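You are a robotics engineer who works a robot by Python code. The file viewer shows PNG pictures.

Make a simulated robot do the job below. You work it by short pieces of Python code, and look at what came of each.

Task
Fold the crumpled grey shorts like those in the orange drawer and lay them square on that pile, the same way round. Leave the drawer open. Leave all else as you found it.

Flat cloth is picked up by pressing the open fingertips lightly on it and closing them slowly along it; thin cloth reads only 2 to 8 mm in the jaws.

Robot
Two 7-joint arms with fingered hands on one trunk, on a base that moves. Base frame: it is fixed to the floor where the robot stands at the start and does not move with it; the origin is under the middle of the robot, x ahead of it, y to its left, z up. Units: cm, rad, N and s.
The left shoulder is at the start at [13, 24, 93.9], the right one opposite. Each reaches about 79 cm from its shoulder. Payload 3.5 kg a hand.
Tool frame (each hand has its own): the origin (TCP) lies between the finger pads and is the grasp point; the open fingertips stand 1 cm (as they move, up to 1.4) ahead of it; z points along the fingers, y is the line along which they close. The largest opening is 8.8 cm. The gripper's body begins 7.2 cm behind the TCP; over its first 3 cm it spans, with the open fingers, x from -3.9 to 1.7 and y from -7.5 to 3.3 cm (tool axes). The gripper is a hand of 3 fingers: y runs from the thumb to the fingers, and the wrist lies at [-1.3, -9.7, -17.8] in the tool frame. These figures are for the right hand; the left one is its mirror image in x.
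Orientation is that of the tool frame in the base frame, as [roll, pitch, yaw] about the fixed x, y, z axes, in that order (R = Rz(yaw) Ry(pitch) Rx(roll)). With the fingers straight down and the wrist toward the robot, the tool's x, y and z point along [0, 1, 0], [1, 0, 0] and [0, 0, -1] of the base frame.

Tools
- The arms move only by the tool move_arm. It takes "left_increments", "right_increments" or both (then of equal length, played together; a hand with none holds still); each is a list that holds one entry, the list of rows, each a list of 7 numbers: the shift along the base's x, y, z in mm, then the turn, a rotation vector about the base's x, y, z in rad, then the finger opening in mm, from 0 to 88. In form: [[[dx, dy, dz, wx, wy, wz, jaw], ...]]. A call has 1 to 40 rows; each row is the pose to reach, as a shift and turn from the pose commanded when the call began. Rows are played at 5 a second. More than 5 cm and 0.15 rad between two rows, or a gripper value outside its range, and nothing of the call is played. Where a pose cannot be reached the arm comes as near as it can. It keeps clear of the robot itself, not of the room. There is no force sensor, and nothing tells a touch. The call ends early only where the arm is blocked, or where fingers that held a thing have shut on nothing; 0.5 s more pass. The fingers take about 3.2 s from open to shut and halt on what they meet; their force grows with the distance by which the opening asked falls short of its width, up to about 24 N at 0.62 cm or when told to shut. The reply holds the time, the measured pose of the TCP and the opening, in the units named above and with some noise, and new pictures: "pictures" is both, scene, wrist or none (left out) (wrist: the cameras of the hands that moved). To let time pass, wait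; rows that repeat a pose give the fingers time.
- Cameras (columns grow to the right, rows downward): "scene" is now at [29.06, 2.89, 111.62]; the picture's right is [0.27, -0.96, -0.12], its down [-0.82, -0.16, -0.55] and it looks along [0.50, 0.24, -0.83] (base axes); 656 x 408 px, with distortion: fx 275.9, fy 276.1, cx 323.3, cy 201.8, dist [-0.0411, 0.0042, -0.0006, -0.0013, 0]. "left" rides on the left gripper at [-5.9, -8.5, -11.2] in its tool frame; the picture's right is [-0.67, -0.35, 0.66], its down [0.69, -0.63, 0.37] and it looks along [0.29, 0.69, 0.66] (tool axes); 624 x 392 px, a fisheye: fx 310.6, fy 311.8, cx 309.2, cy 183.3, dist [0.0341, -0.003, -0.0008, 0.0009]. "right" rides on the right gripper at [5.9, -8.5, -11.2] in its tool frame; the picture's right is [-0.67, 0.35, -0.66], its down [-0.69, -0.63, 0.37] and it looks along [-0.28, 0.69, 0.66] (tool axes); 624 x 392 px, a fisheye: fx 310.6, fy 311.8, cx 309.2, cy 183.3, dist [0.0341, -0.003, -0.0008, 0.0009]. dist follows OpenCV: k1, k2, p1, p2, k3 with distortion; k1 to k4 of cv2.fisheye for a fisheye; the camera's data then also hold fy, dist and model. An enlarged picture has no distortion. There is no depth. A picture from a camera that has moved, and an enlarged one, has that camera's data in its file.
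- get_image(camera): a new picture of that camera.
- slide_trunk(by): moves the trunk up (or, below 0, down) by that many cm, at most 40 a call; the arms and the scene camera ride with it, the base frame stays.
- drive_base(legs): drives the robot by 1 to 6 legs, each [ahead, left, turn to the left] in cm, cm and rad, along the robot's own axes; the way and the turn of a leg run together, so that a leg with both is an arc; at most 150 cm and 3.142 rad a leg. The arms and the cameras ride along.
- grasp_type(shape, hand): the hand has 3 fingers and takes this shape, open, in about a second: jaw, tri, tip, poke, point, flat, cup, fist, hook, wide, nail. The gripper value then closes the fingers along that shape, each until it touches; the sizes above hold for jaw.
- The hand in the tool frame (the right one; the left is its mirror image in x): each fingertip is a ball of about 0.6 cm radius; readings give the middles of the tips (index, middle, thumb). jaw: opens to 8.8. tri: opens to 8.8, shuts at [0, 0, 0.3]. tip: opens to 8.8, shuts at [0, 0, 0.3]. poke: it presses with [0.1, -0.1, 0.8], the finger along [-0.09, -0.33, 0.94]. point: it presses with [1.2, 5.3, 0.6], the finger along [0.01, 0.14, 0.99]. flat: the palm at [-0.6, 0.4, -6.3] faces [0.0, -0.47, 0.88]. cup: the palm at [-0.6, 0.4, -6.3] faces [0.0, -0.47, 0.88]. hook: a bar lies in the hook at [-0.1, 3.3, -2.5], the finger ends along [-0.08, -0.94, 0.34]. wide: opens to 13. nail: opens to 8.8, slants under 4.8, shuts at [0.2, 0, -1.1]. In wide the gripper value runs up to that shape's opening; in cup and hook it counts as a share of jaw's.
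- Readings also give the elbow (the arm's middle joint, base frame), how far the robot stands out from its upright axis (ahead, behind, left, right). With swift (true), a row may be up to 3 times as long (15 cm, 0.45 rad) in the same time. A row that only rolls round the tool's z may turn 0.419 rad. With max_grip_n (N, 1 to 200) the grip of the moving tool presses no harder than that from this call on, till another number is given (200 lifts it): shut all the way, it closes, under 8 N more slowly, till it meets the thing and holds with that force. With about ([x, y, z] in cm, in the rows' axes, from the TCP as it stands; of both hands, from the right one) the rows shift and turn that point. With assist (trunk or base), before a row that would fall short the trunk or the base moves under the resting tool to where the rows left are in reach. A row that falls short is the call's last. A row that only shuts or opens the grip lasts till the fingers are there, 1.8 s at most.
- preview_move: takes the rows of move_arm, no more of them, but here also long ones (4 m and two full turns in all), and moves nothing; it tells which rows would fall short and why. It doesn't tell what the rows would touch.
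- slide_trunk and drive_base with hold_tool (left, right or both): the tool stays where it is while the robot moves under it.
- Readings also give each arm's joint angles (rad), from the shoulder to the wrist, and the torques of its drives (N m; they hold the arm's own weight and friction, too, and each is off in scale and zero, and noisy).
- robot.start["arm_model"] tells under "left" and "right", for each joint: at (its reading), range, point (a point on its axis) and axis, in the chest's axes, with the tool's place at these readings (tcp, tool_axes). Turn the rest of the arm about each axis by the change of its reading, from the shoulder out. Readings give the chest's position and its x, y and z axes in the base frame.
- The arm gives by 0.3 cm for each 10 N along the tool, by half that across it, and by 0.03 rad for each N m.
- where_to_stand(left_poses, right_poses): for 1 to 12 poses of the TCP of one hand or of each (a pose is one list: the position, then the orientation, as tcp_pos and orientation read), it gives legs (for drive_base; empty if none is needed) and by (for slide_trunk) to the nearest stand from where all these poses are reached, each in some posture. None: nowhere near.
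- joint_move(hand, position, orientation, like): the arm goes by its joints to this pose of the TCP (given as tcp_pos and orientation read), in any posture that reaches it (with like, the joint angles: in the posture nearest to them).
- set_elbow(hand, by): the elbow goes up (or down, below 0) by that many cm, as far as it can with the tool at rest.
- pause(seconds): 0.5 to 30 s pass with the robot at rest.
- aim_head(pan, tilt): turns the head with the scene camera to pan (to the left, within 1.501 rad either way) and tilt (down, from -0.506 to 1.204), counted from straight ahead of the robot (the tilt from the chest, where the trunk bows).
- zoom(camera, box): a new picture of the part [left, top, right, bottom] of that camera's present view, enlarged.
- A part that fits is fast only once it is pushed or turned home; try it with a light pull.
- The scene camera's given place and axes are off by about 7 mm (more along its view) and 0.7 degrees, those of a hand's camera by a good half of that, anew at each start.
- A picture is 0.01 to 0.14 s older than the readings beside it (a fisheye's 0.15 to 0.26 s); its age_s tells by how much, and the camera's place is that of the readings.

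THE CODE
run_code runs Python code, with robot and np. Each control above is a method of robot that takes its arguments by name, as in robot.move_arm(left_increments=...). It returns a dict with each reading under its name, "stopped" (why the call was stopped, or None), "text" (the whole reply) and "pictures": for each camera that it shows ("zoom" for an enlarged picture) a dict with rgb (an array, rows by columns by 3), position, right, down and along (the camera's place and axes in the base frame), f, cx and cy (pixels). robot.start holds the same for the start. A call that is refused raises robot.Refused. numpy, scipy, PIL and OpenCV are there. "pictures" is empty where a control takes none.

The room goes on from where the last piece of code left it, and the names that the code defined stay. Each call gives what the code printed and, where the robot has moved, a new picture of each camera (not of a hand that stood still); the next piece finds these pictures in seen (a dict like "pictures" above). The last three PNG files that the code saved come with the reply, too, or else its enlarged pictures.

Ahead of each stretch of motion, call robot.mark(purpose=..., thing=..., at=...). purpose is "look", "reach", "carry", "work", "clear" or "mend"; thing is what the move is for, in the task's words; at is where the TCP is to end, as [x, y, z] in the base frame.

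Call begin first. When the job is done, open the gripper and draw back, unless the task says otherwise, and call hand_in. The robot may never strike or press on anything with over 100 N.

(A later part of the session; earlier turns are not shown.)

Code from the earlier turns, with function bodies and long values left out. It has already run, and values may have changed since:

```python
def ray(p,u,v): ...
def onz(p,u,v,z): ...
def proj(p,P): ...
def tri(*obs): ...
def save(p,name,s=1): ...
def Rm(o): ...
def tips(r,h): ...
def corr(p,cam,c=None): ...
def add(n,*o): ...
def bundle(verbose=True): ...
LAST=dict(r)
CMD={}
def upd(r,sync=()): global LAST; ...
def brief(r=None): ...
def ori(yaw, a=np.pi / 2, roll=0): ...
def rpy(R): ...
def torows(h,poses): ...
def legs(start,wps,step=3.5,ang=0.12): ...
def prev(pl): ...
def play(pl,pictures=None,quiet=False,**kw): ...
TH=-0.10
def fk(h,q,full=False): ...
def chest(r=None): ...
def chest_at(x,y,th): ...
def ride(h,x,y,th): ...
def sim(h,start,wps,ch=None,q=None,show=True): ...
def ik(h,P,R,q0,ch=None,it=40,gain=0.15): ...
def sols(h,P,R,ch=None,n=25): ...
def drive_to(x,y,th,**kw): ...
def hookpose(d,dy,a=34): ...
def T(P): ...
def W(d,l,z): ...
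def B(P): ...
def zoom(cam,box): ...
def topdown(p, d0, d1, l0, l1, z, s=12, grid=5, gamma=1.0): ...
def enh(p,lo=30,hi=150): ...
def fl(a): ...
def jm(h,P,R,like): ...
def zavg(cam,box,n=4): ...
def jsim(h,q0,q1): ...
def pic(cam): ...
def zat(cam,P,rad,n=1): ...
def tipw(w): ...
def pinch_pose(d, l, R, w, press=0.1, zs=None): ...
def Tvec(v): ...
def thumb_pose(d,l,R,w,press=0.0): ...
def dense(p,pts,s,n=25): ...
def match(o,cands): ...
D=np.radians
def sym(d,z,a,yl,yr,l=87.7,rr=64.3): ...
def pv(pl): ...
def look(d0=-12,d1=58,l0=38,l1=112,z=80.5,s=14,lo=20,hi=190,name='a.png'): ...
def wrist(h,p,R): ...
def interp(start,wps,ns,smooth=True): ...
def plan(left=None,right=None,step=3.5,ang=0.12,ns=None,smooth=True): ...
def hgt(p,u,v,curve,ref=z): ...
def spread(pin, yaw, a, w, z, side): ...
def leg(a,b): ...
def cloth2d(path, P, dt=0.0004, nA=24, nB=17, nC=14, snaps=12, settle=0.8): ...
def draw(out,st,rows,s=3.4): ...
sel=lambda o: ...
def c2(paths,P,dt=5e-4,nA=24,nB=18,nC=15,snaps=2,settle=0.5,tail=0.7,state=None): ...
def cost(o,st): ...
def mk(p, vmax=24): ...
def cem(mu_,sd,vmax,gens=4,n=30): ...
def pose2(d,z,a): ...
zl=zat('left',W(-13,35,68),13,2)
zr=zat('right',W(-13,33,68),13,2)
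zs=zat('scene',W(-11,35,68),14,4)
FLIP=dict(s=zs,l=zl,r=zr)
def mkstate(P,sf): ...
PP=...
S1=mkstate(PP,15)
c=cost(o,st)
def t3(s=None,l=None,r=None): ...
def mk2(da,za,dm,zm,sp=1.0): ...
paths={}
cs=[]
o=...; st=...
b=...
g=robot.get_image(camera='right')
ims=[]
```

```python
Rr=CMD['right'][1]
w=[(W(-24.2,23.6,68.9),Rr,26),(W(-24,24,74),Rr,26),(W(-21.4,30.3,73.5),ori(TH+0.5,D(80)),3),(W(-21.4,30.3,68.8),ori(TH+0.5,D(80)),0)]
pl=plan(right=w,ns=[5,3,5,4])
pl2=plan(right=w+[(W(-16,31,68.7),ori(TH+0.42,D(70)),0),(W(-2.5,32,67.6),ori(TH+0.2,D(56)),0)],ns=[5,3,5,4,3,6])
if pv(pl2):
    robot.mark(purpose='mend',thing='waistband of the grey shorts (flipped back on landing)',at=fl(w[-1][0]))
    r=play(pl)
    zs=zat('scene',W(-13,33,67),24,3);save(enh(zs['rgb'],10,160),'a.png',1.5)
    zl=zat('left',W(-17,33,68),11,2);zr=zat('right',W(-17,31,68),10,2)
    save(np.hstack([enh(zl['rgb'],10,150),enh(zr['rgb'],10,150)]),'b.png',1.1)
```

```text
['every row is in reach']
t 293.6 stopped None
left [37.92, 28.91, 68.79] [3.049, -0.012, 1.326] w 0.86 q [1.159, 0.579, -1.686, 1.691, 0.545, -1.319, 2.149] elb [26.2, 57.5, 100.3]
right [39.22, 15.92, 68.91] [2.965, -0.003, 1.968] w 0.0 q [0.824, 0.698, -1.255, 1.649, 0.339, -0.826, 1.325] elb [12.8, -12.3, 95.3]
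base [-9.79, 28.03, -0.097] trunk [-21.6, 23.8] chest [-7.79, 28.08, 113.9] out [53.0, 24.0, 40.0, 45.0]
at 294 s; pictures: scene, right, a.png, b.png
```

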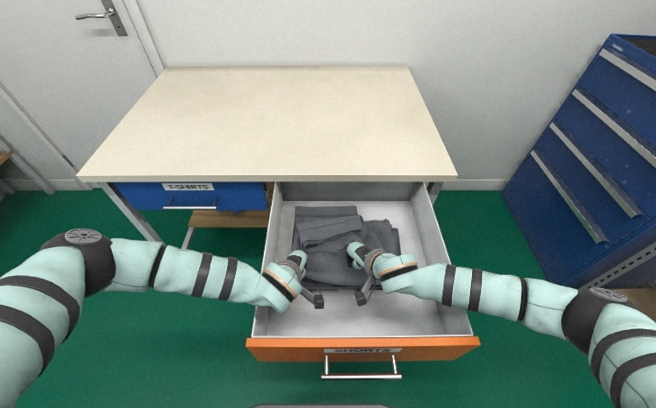

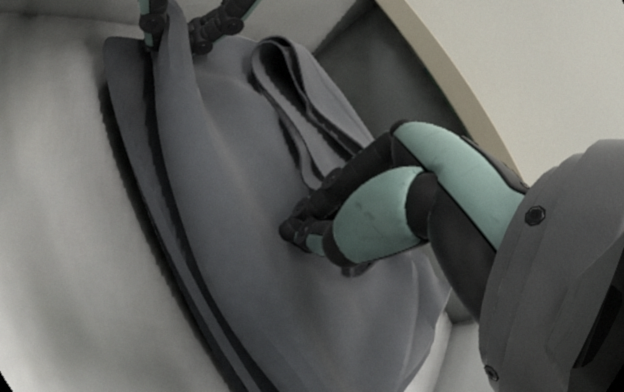

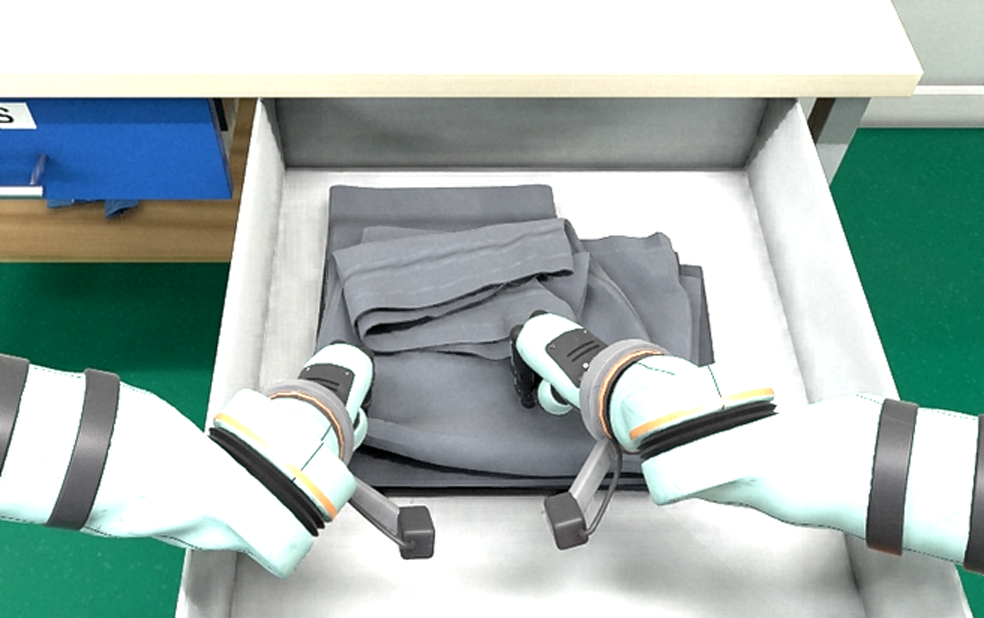

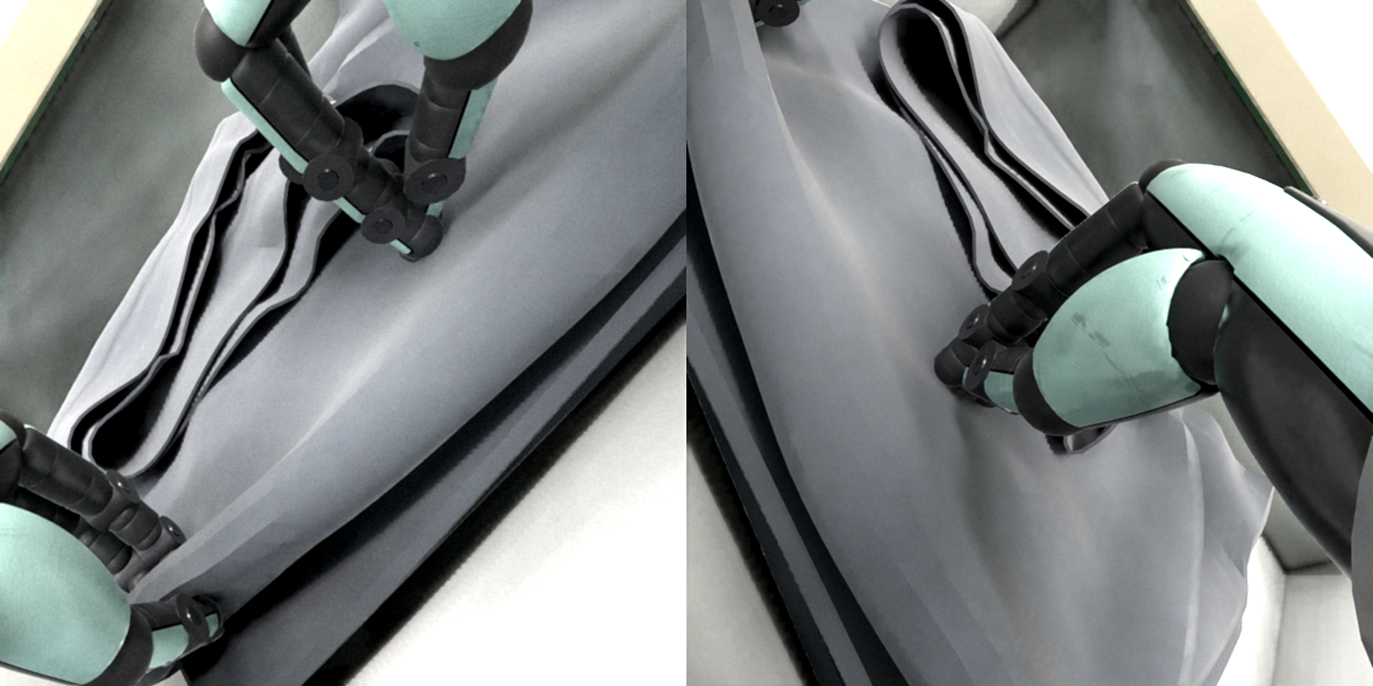

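```python
w=[(W(-20.6,30.3,69.35),ori(TH+0.48,D(78)),0),(W(-17.5,30.8,69.45),ori(TH+0.42,D(71)),0),(W(-13.5,31.8,69.9),ori(TH+0.33,D(63)),0),(W(-10,32.8,70),ori(TH+0.25,D(58)),0)]
pl=plan(right=w,ns=[1,2,3,3],smooth=False)
if pv(pl):
    robot.mark(purpose='mend',thing='waistband of the grey shorts (turn it forward)',at=fl(w[-1][0]))
    r=play(pl)
    zs=zat('scene',W(-13,33,67),20,3);save(enh(zs['rgb'],10,160),'a.png',1.5)
    zl=zat('left',W(-11,35,68),13,2);zr=zat('right',W(-10,35,69),12,2)
    save(np.hstack([enh(zl['rgb'],10,150),enh(zr['rgb'],10,150)]),'b.png',1.1)
```

```text
['every row is in reach']
t 296.2 stopped None
left [37.92, 28.93, 68.79] [3.049, -0.012, 1.326] w 0.84 q [1.159, 0.579, -1.684, 1.695, 0.546, -1.321, 2.149] elb [26.3, 57.5, 100.2]
right [50.81, 17.28, 70.08] [2.581, 0.0, 1.717] w 0.0 q [0.726, 0.351, -0.949, 1.192, -0.457, -0.665, 1.677] elb [12.3, -3.5, 89.9]
base [-9.79, 28.03, -0.097] trunk [-21.6, 23.8] chest [-7.78, 28.11, 113.85] out [64.0, 24.0, 40.0, 37.0]
at 296 s; pictures: scene, right, a.png, b.png
```

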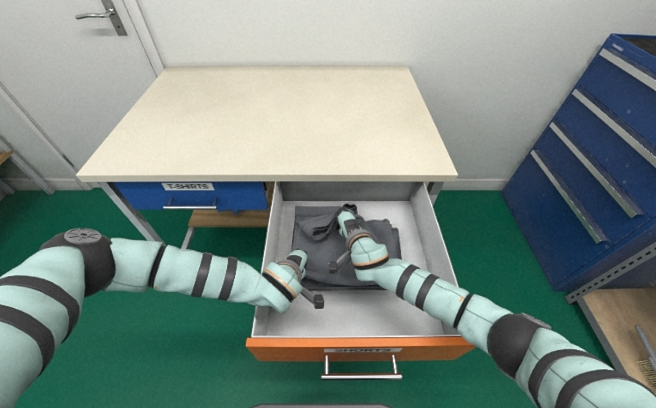

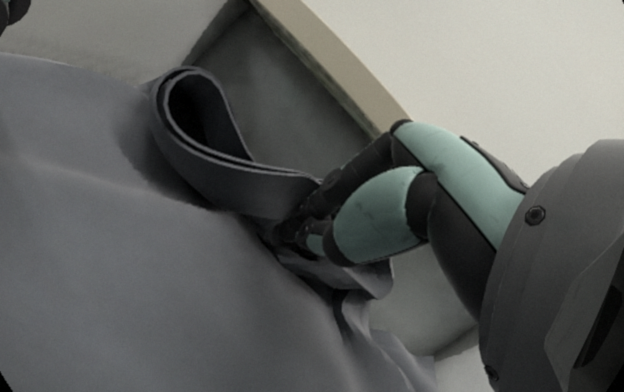

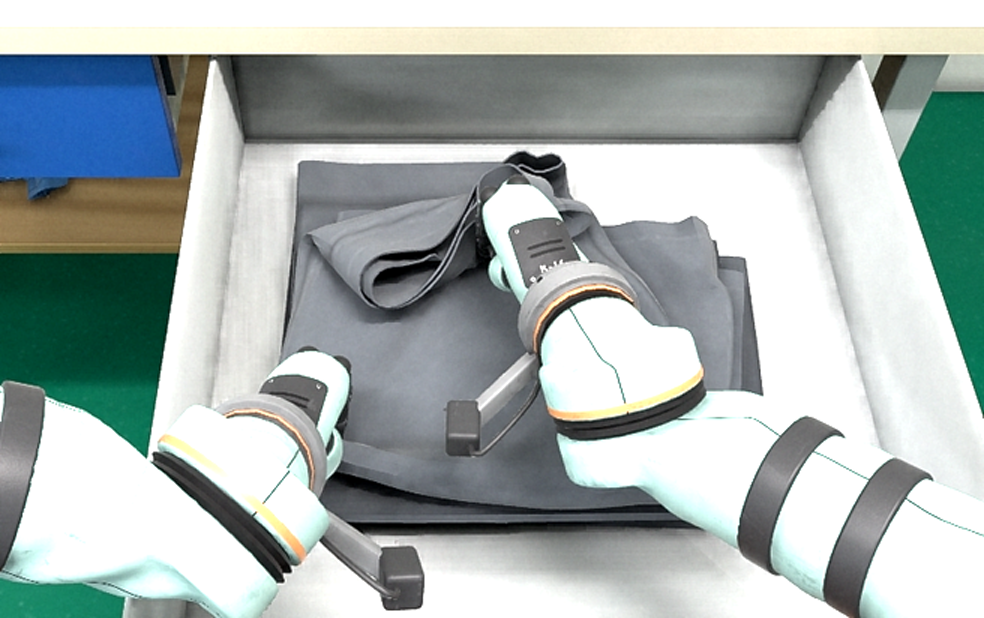

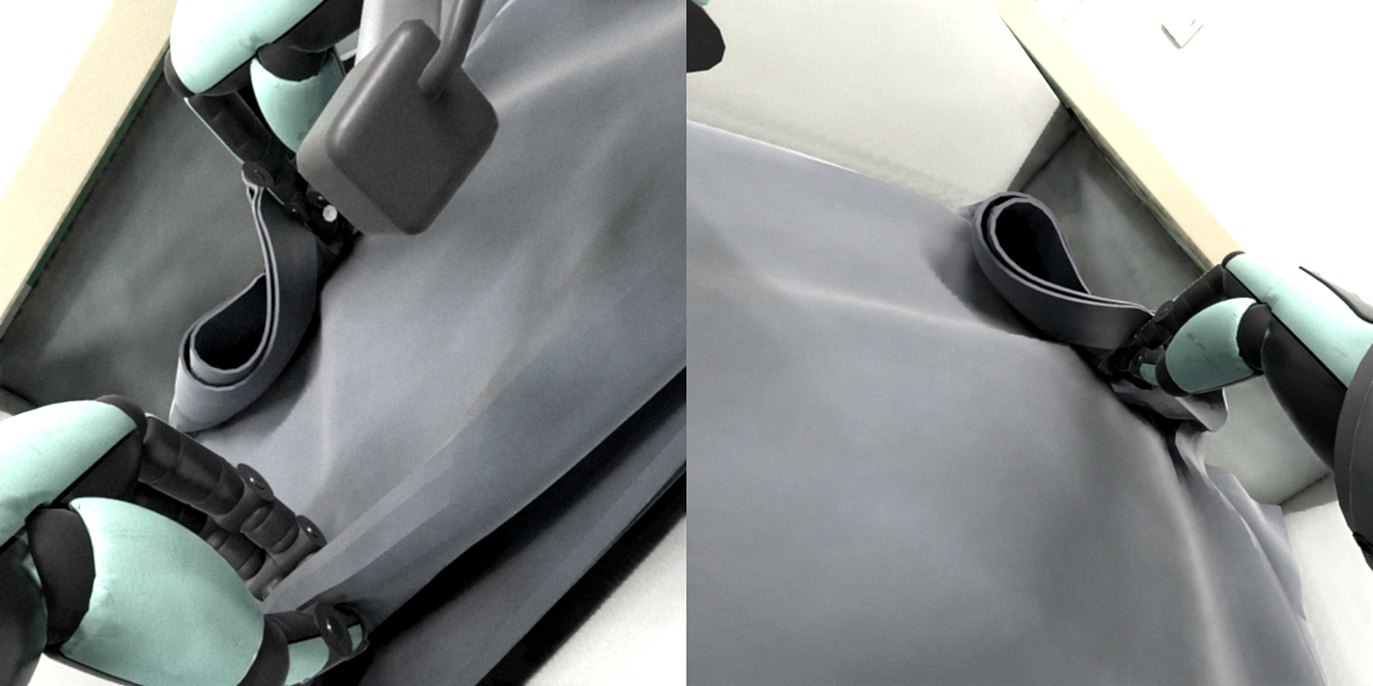

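```python
w=[(W(-6.5,34,69.7),ori(TH+0.22,D(57)),0),(W(-3.2,35,68.5),ori(TH+0.22,D(57)),0)]
pl=plan(right=w,ns=[3,3],smooth=False)
if pv(pl):
    robot.mark(purpose='mend',thing='waistband of the grey shorts (turn it forward)',at=fl(w[-1][0]))
    r=play(pl)
    zs=zat('scene',W(-11,35,67),17,3);save(enh(zs['rgb'],10,160),'a.png',1.5)
    zl=zat('left',W(-7,38,68),13,2);zr=zat('right',W(-5,37,69),11,2)
    save(np.hstack([enh(zl['rgb'],10,150),enh(zr['rgb'],10,150)]),'b.png',1.1)
```

```text
['every row is in reach']
t 298.8 stopped None
left [37.92, 28.94, 68.78] [3.049, -0.012, 1.326] w 0.84 q [1.159, 0.581, -1.684, 1.695, 0.546, -1.321, 2.149] elb [26.3, 57.6, 100.2]
right [57.77, 18.81, 68.6] [2.566, 0.0, 1.691] w 0.0 q [0.962, 0.077, -0.895, 0.518, -0.977, -0.415, 2.112] elb [17.5, 5.8, 93.4]
base [-9.79, 28.03, -0.097] trunk [-21.6, 23.8] chest [-7.74, 28.12, 113.85] out [70.0, 24.0, 40.0, 30.0]
at 299 s; pictures: scene, right, a.png, b.png
```

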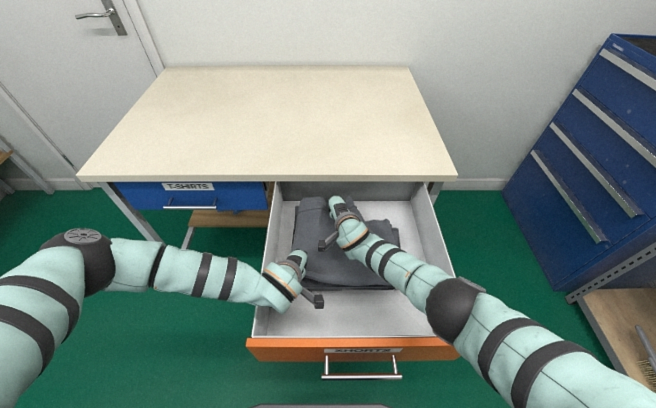

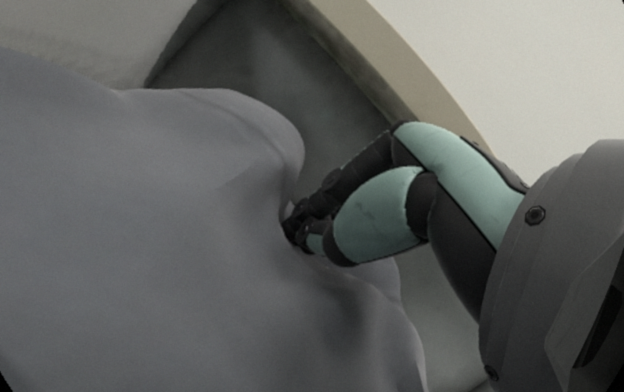

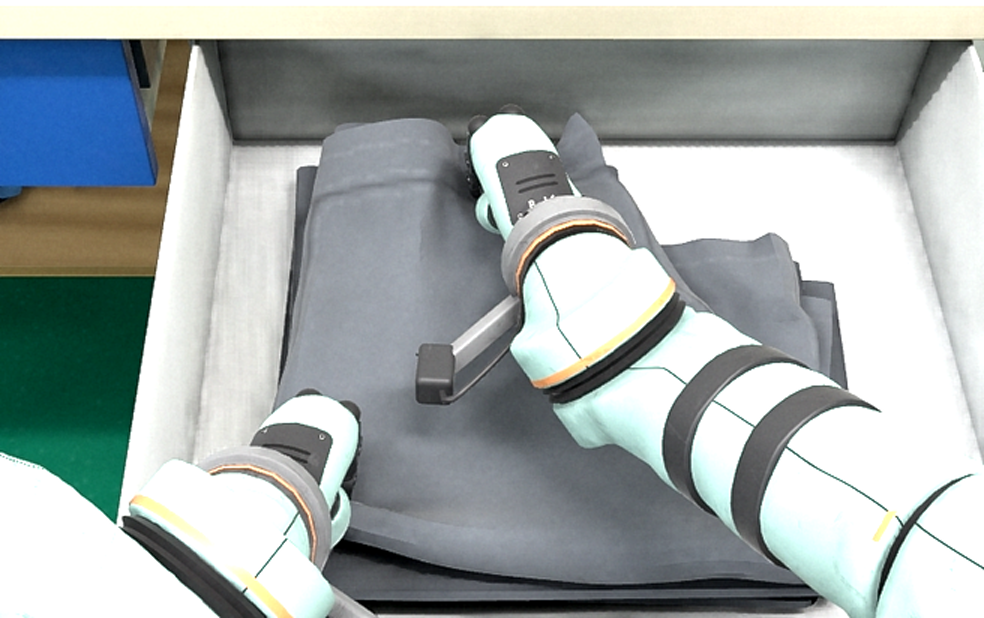

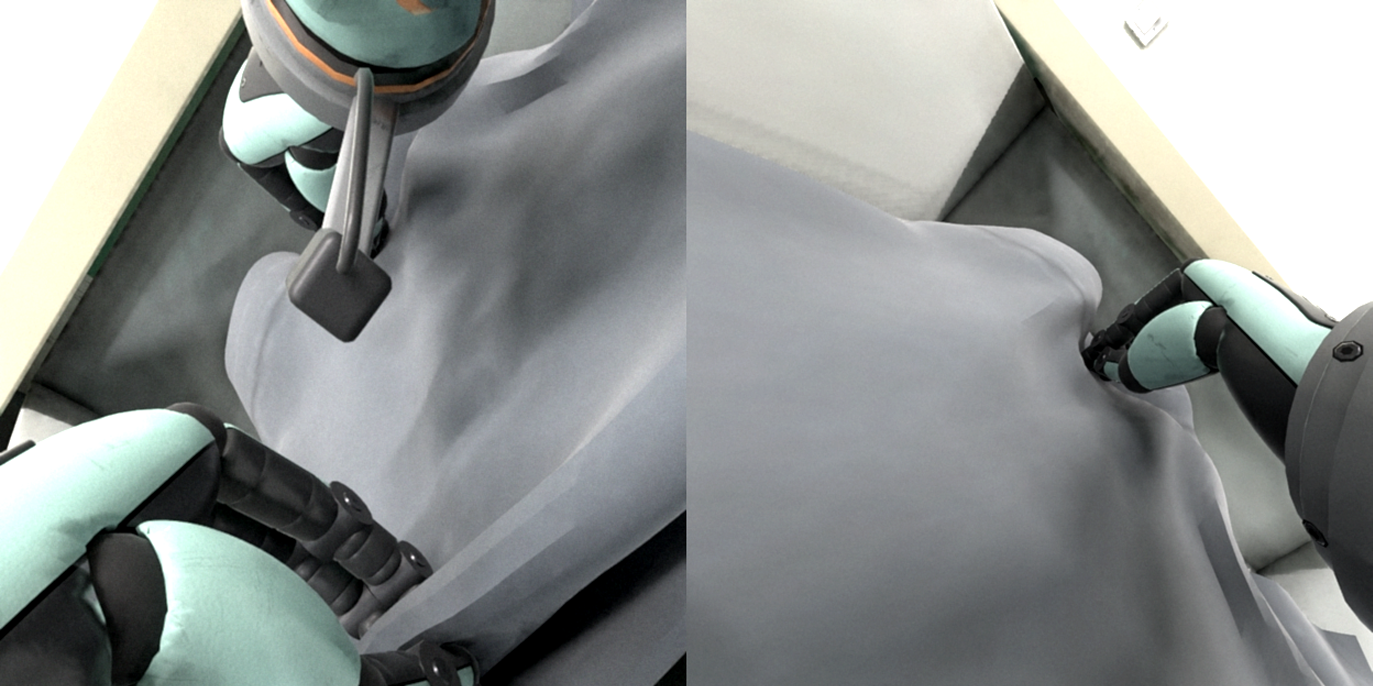

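```python
Rl=CMD['left'][1]
Lw=[(W(-24.2,43.2,69.0),Rl,26),(W(-24,43.4,75),Rl,26),(W(-22,50,85),ori(TH-0.3,D(82)),10)]
Rw=[(W(-5.5,34.5,72.5),ori(TH+0.22,D(58)),0),(W(-11,30,77.5),ori(TH+0.25,D(66)),0),(W(-20,15,85),ori(TH+0.35,D(80)),0)]
pl=plan(left=Lw,right=Rw,ns=[5,3,6])
if pv(pl):
    robot.mark(purpose='clear',thing='grey shorts',at=fl(Lw[-1][0]))
    r=play(pl)
    zs=zat('scene',W(-13,33,67),20,4);save(enh(zs['rgb'],10,160),'a.png',1.5)
    zl=zat('left',W(-12,34,68),19,2);zr=zat('right',W(-12,32,68),19,2)
    save(np.hstack([enh(zl['rgb'],10,150),enh(zr['rgb'],10,150)]),'b.png',1.2)
    save(enh(topdown(zs,-33,7,10,54,67.5,s=19),10,150),'c.png',1)
```

```text
['every row is in reach']
t 302.6 stopped None
left [40.58, 35.51, 85.18] [3.002, 0.003, 1.174] w 1.12 q [1.41, 1.061, -1.602, 2.135, 0.747, -1.166, 1.868] elb [25.6, 67.6, 112.9]
right [39.15, 0.55, 85.08] [2.962, -0.002, 1.819] w 0.0 q [0.724, 1.218, -0.833, 2.063, 0.871, -0.96, 1.114] elb [5.9, -23.0, 105.2]
base [-9.79, 28.03, -0.097] trunk [-21.6, 23.8] chest [-7.68, 28.07, 113.89] out [55.0, 24.0, 50.0, 57.0]
at 303 s; pictures: scene, right, left, a.png, b.png, c.png
```

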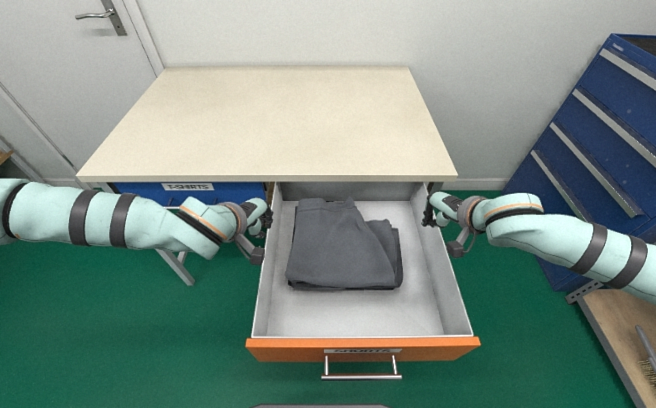

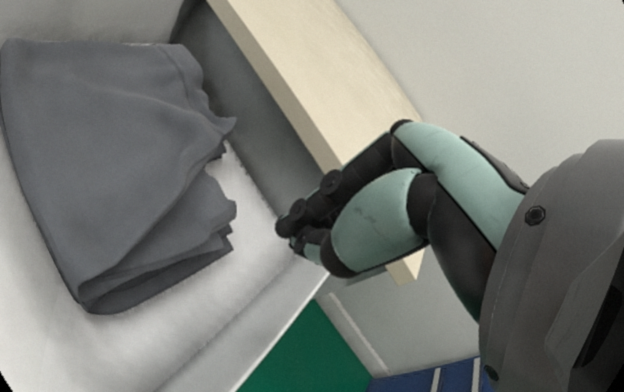

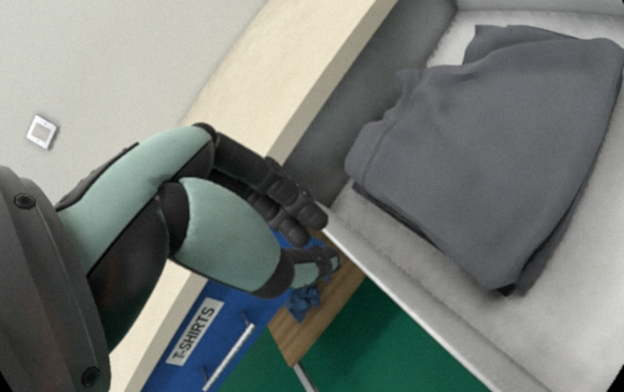

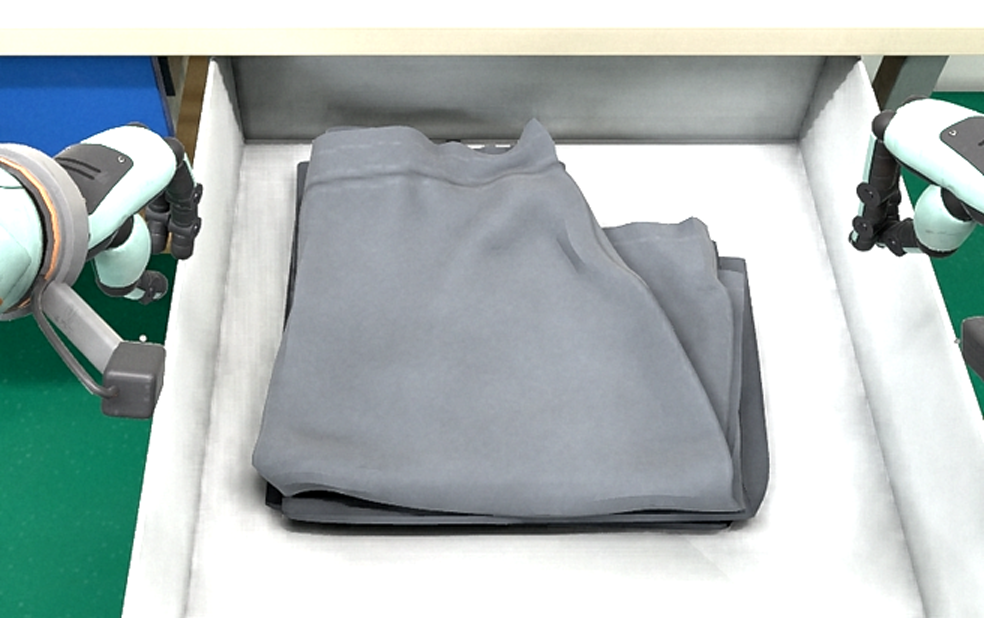

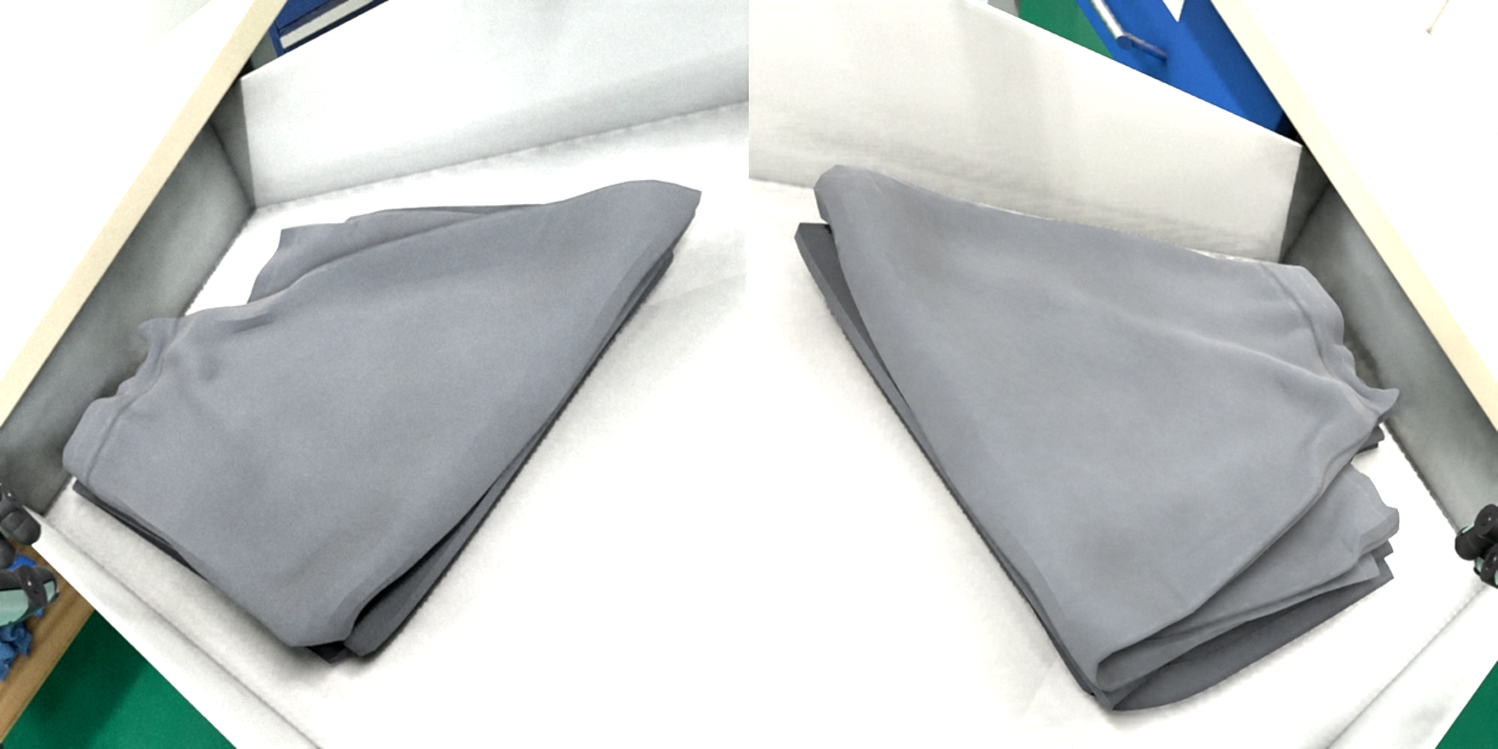

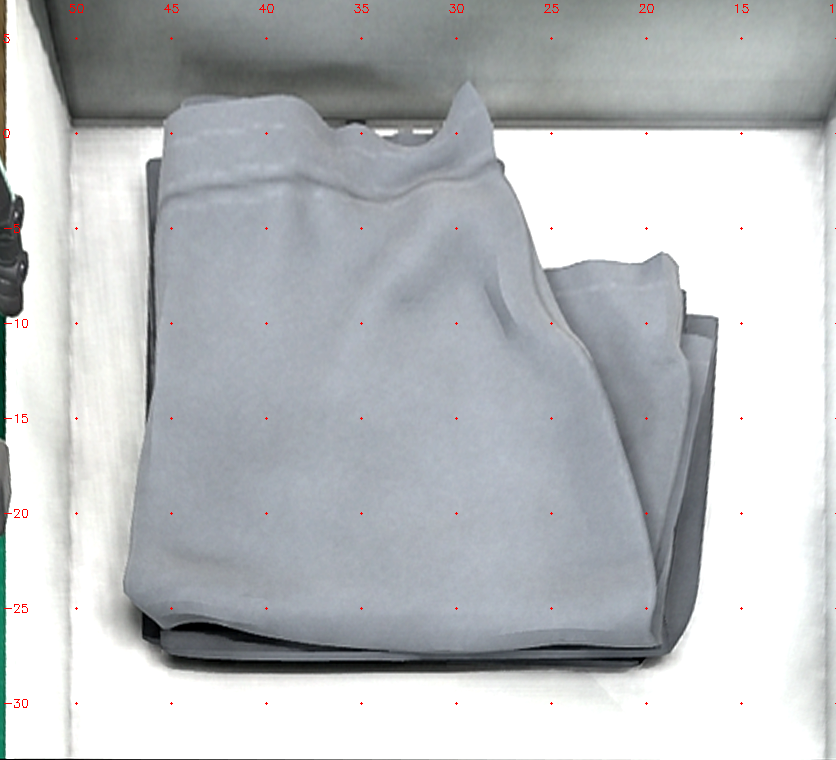

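```python
FIN=dict(s=zs,l=zl,r=zr)
def t3(s=None,l=None,r=None):
    a=[]
    if s:a.append((FIN['s'],s[0]/1.5,s[1]/1.5))
    if l:a.append((FIN['l'],l[0]/1.2,l[1]/1.2))
    if r:a.append((FIN['r'],(r[0]-749)/1.2,r[1]/1.2))
    X,e=tri(*a);return np.round(T(X),1),e
print('ear',t3((534,118),(138,327),(1398,390)))
print('band left',t3((313,143),(64,450),(1303,268)))
print('band seam left',t3((304,188),(88,478),(1262,263)))
print('band seam mid',t3((415,172),(112,420),(1312,330)))
print('fold R',t3((742,512),(701,191),(1098,685)))
print('fold L',t3((252,462),(290,643),(838,166)))
print('fold L2',t3((286,496),(347,636),(816,195)))
print('hem out',t3((694,218),(281,229),(1398,512)))
print('pile band L',t3((298,163),(74,486),None))
print('pile fold L',t3((282,515),(360,655),(797,232)))
ims=[]
for zz in(68.0,70.0):
    ims.append(np.hstack([enh(topdown(FIN[k],-31,6,14,51,zz,s=13),20,140) for k in 'slr']))
save(np.vstack(ims),'a.png',1)
```

```text
ear (array([ 0.1, 29.7, 70.5]), [0.09, 0.09, 0.02])
band left (array([-1.1, 44.2, 70. ]), [0.96, 0.65, 0.4])
band seam left (array([-4.2, 45.1, 68.7]), [0.59, 0.31, 0.34])
band seam mid (array([-2.4, 38.4, 68.2]), [0.53, 0.62, 0.14])
fold R (array([-26.9,  19.4,  68. ]), [0.38, 0.24, 0.15])
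fold L (array([-24.6,  47.2,  68.6]), [0.15, 0.17, 0.11])
fold L2 (array([-26.1,  45.2,  68.3]), [0.33, 0.09, 0.3])
hem out (array([-8. , 19.7, 70.1]), [0.21, 0.19, 0.07])
pile band L (array([-1.5, 46.2, 67.3]), [0.13, 0.13])
pile fold L (array([-26.4,  45.6,  65.7]), [0.15, 0.16, 0.03])
at 303 s; pictures: a.png
```

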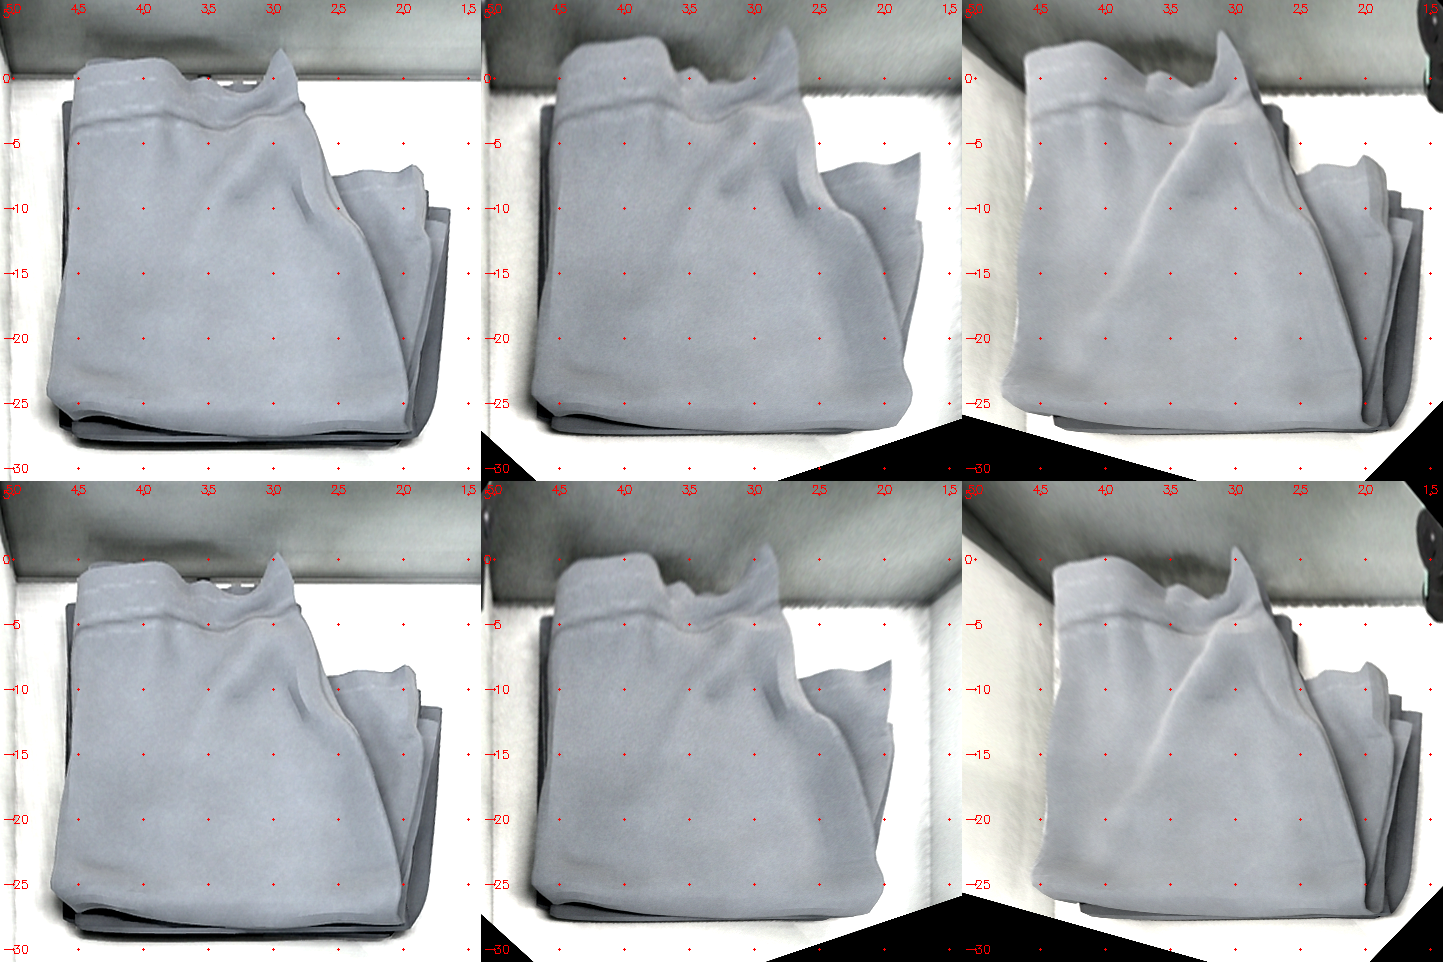

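```python
z1=zat('left',W(-3,41,68),9,4);z2=zat('right',W(-5,25,68),10,4)
save(np.hstack([enh(z1['rgb'],10,150),enh(z2['rgb'],10,150)]),'a.png',1.2)
z3=zat('scene',W(-3,34,68),15,5);save(enh(z3['rgb'],10,150),'b.png',1.5)
z4=zat('left',W(-22,44,67),9,4);z5=zat('right',W(-19,19,67),10,4)
save(np.hstack([enh(z4['rgb'],10,150),enh(z5['rgb'],10,150)]),'c.png',1.2)
```

```text
at 303 s; pictures: a.png, b.png, c.png
```

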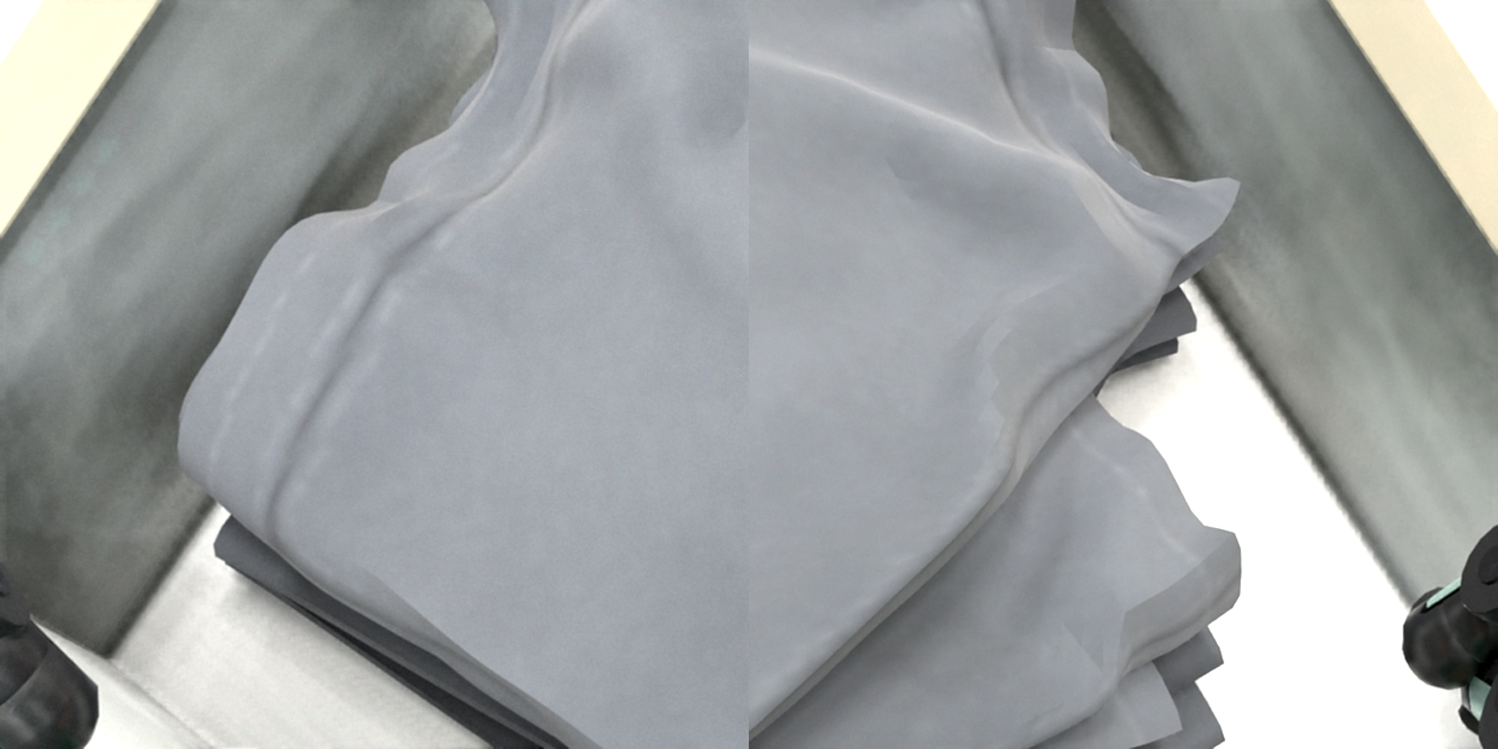

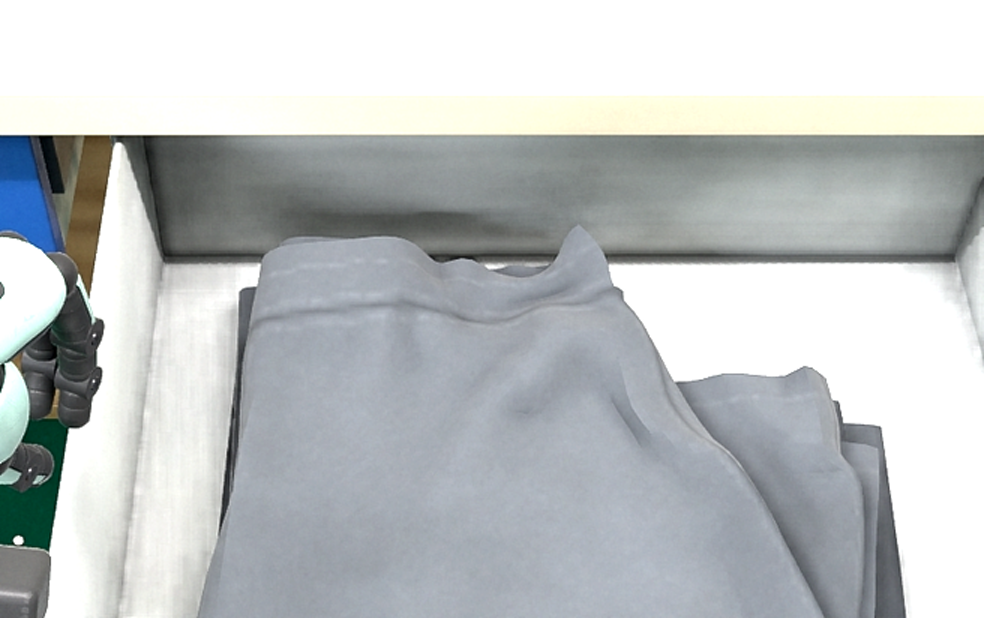

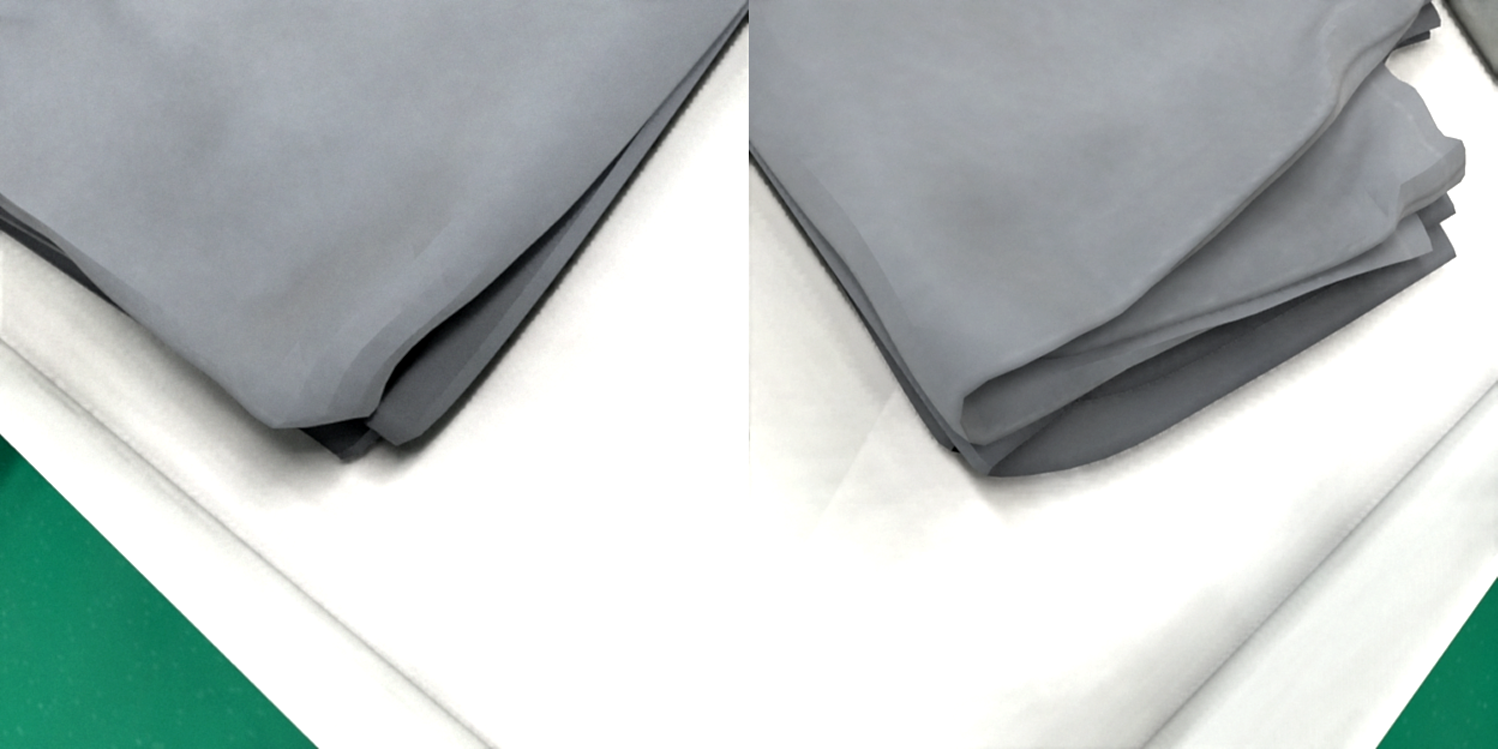

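```python
robot.mark(purpose='reach',thing='waistband of the grey shorts',at=fl(W(-1.4,43.5,67.7)))
r=upd(robot.slide_trunk(by=-6,hold_tool='left'),('left','right'));brief(r)
Ra=ori(TH+0.35,D(56));Rb=ori(TH+0.15,D(55))
Rw=[(W(-11,36,77),ori(TH+0.35,D(64)),0),(W(-4.3,42,72.3),Ra,0),(W(-2.2,42.8,69.8),Ra,0),(W(-1.5,43.8,67.75),Ra,0),(W(-2.3,43.6,69.8),Ra,0),(W(-5,40,72.5),Ra,0),(W(-4.2,31.6,72.3),Rb,0),(W(-2.0,30.6,69.9),Rb,0),(W(-1.0,29.2,67.7),Rb,0),(W(-2.2,29.2,69.9),Rb,0),(W(-6,28,73.5),Rb,0),(W(-13,24,79),ori(TH+0.25,D(68)),30),(W(-22,15,87),ori(TH+0.35,D(80)),60)]
Lw=[(W(-27,57,90),ori(TH-0.3,D(80)),60)]*len(Rw)
ns=[6,3,2,3,2,2,3,2,3,2,2,3,4]
pl=plan(left=Lw,right=Rw,ns=ns,smooth=False);print(len(pl['right']))
ok=pv({h:p[:40] for h,p in pl.items()})
cp,cR=chest();q=np.array(LAST['right_joint angles'])
for i,(p,R,j) in enumerate(pl['right']):
    q,e=ik('right',p,R,q)
    if i in(5,8,13,17,25,29):
        pts=cp+fk('right',q,True)[2]@cR.T;el,wr=T(pts[3]),T(pts[5]);s=(-41.5-wr[0])/(el[0]-wr[0])
        print(i,np.round(T(p),1),'q',np.round(q,2),'elb',np.round(el),'wr',np.round(wr),'over front wall',np.round(wr+(el-wr)*s),'cam',np.round(T(p+R@np.array([5.9,-8.5,-11.2]))))
```

```text
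t 304.3 stopped None
left [40.6, 35.53, 85.23] [3.0, 0.003, 1.174] w 1.12 q [1.616, 1.196, -1.539, 2.316, 0.962, -1.285, 1.878] elb [27.1, 68.8, 110.4]
right [39.11, 0.51, 79.16] [2.962, -0.002, 1.819] w 0.0 q [0.613, 1.203, -0.602, 2.166, 0.911, -1.077, 1.075] elb [5.8, -23.4, 96.2]
base [-9.79, 28.03, -0.097] trunk [-15.6, 29.8] chest [-5.22, 27.83, 107.39] out [55.0, 24.0, 51.0, 57.0]
37
['every row is in reach']
5 [-11.  36.  77.] q [ 0.86  0.47 -0.8   1.72  0.29 -1.11  1.19] elb [-42.   6.  85.] wr [-26.  29.  89.] over front wall [-42.   6.  85.] cam [-25.  37.  83.]
8 [-4.3 42.  72.3] q [ 0.97  0.22 -0.83  1.16 -0.19 -0.68  1.32] elb [-40.  14.  85.] wr [-21.  35.  82.] over front wall [-42.  13.  86.] cam [-19.  43.  77.]
13 [-1.5 43.8 67.8] q [ 1.08  0.02 -0.77  0.66 -0.65 -0.4   1.59] elb [-39.  20.  87.] wr [-18.  36.  77.] over front wall [-42.  19.  88.] cam [-16.  45.  72.]
17 [-5.  40.  72.5] q [ 0.93  0.28 -0.82  1.26 -0.15 -0.7   1.29] elb [-41.  12.  85.] wr [-21.  33.  82.] over front wall [-42.  11.  85.] cam [-20.  41.  77.]
25 [-1.  29.2 67.7] q [ 0.86  0.3  -0.68  1.05 -0.46 -0.56  1.48] elb [-42.  10.  84.] wr [-19.  25.  77.] over front wall [-42.  11.  84.] cam [-15.  33.  72.]
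29 [-6.  28.  73.5] q [ 0.72  0.45 -0.66  1.53 -0.14 -0.85  1.31] elb [-45.   5.  83.] wr [-24.  24.  83.] over front wall [-42.   8.  83.] cam [-20.  32.  78.]
at 304 s; pictures: scene, right
```

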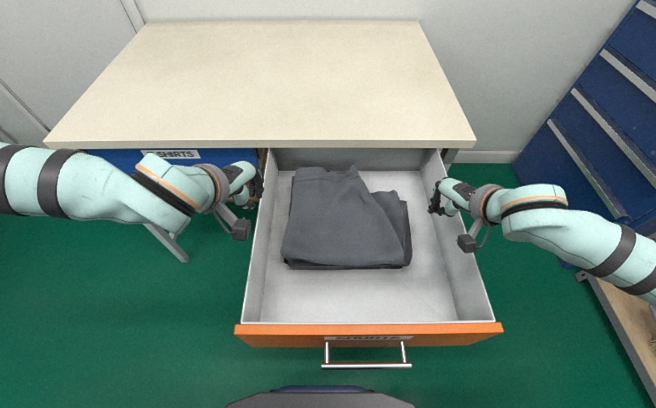

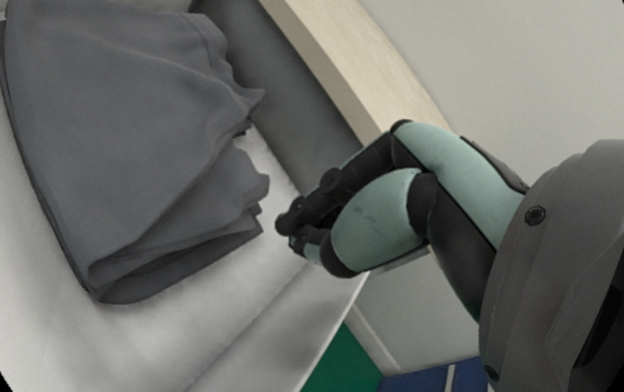

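```python
r=upd(robot.set_elbow(hand='right',by=12),('right',));brief(r)
pl=plan(left=[(W(-26,56,89),ori(TH-0.3,D(80)),50),(W(-27,58,90),ori(TH-0.3,D(80)),60)],right=Rw[:2],ns=[6,3],smooth=False)
q=np.array(LAST['right_joint angles']);cp,cR=chest();zmin=999
for p,R,j in pl['right']:
    q,e=ik('right',p,R,q);zmin=min(zmin,(cp+fk('right',q,True)[2]@cR.T)[3][2])
print('lowest elbow',zmin)
if zmin>88 and pv(pl):
    r=play(pl);print(T(np.array(r['right_elbow'])))
```

```text
t 305.6 stopped None
left [40.64, 35.54, 85.13] [3.0, 0.003, 1.174] w 1.12 q [1.614, 1.194, -1.541, 2.314, 0.958, -1.283, 1.878] elb [27.1, 68.7, 110.4]
right [39.12, 0.57, 79.12] [2.962, -0.003, 1.817] w 0.0 q [1.241, 1.44, -1.421, 2.189, 0.623, -0.806, 1.539] elb [10.3, -23.9, 107.4]
base [-9.79, 28.03, -0.097] trunk [-15.6, 29.8] chest [-5.18, 27.84, 107.43] out [55.0, 24.0, 51.0, 57.0]
lowest elbow 89.49517569035451
['every row is in reach']
t 309.5 stopped None
left [36.61, 44.06, 89.88] [2.972, -0.003, 1.17] w 6.12 q [0.546, 0.599, -0.002, 2.522, 1.457, -2.283, 1.257] elb [15.6, 65.3, 83.6]
right [57.46, 25.77, 72.23] [2.55, 0.004, 1.823] w 0.0 q [1.243, 0.387, -1.351, 1.201, -0.084, -0.843, 1.902] elb [23.7, -1.3, 92.1]
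base [-9.79, 28.03, -0.097] trunk [-15.6, 29.8] chest [-5.13, 27.95, 107.38] out [69.0, 24.0, 46.0, 33.0]
[-35.13  11.69  92.1 ]
at 309 s; pictures: scene, right, left
```

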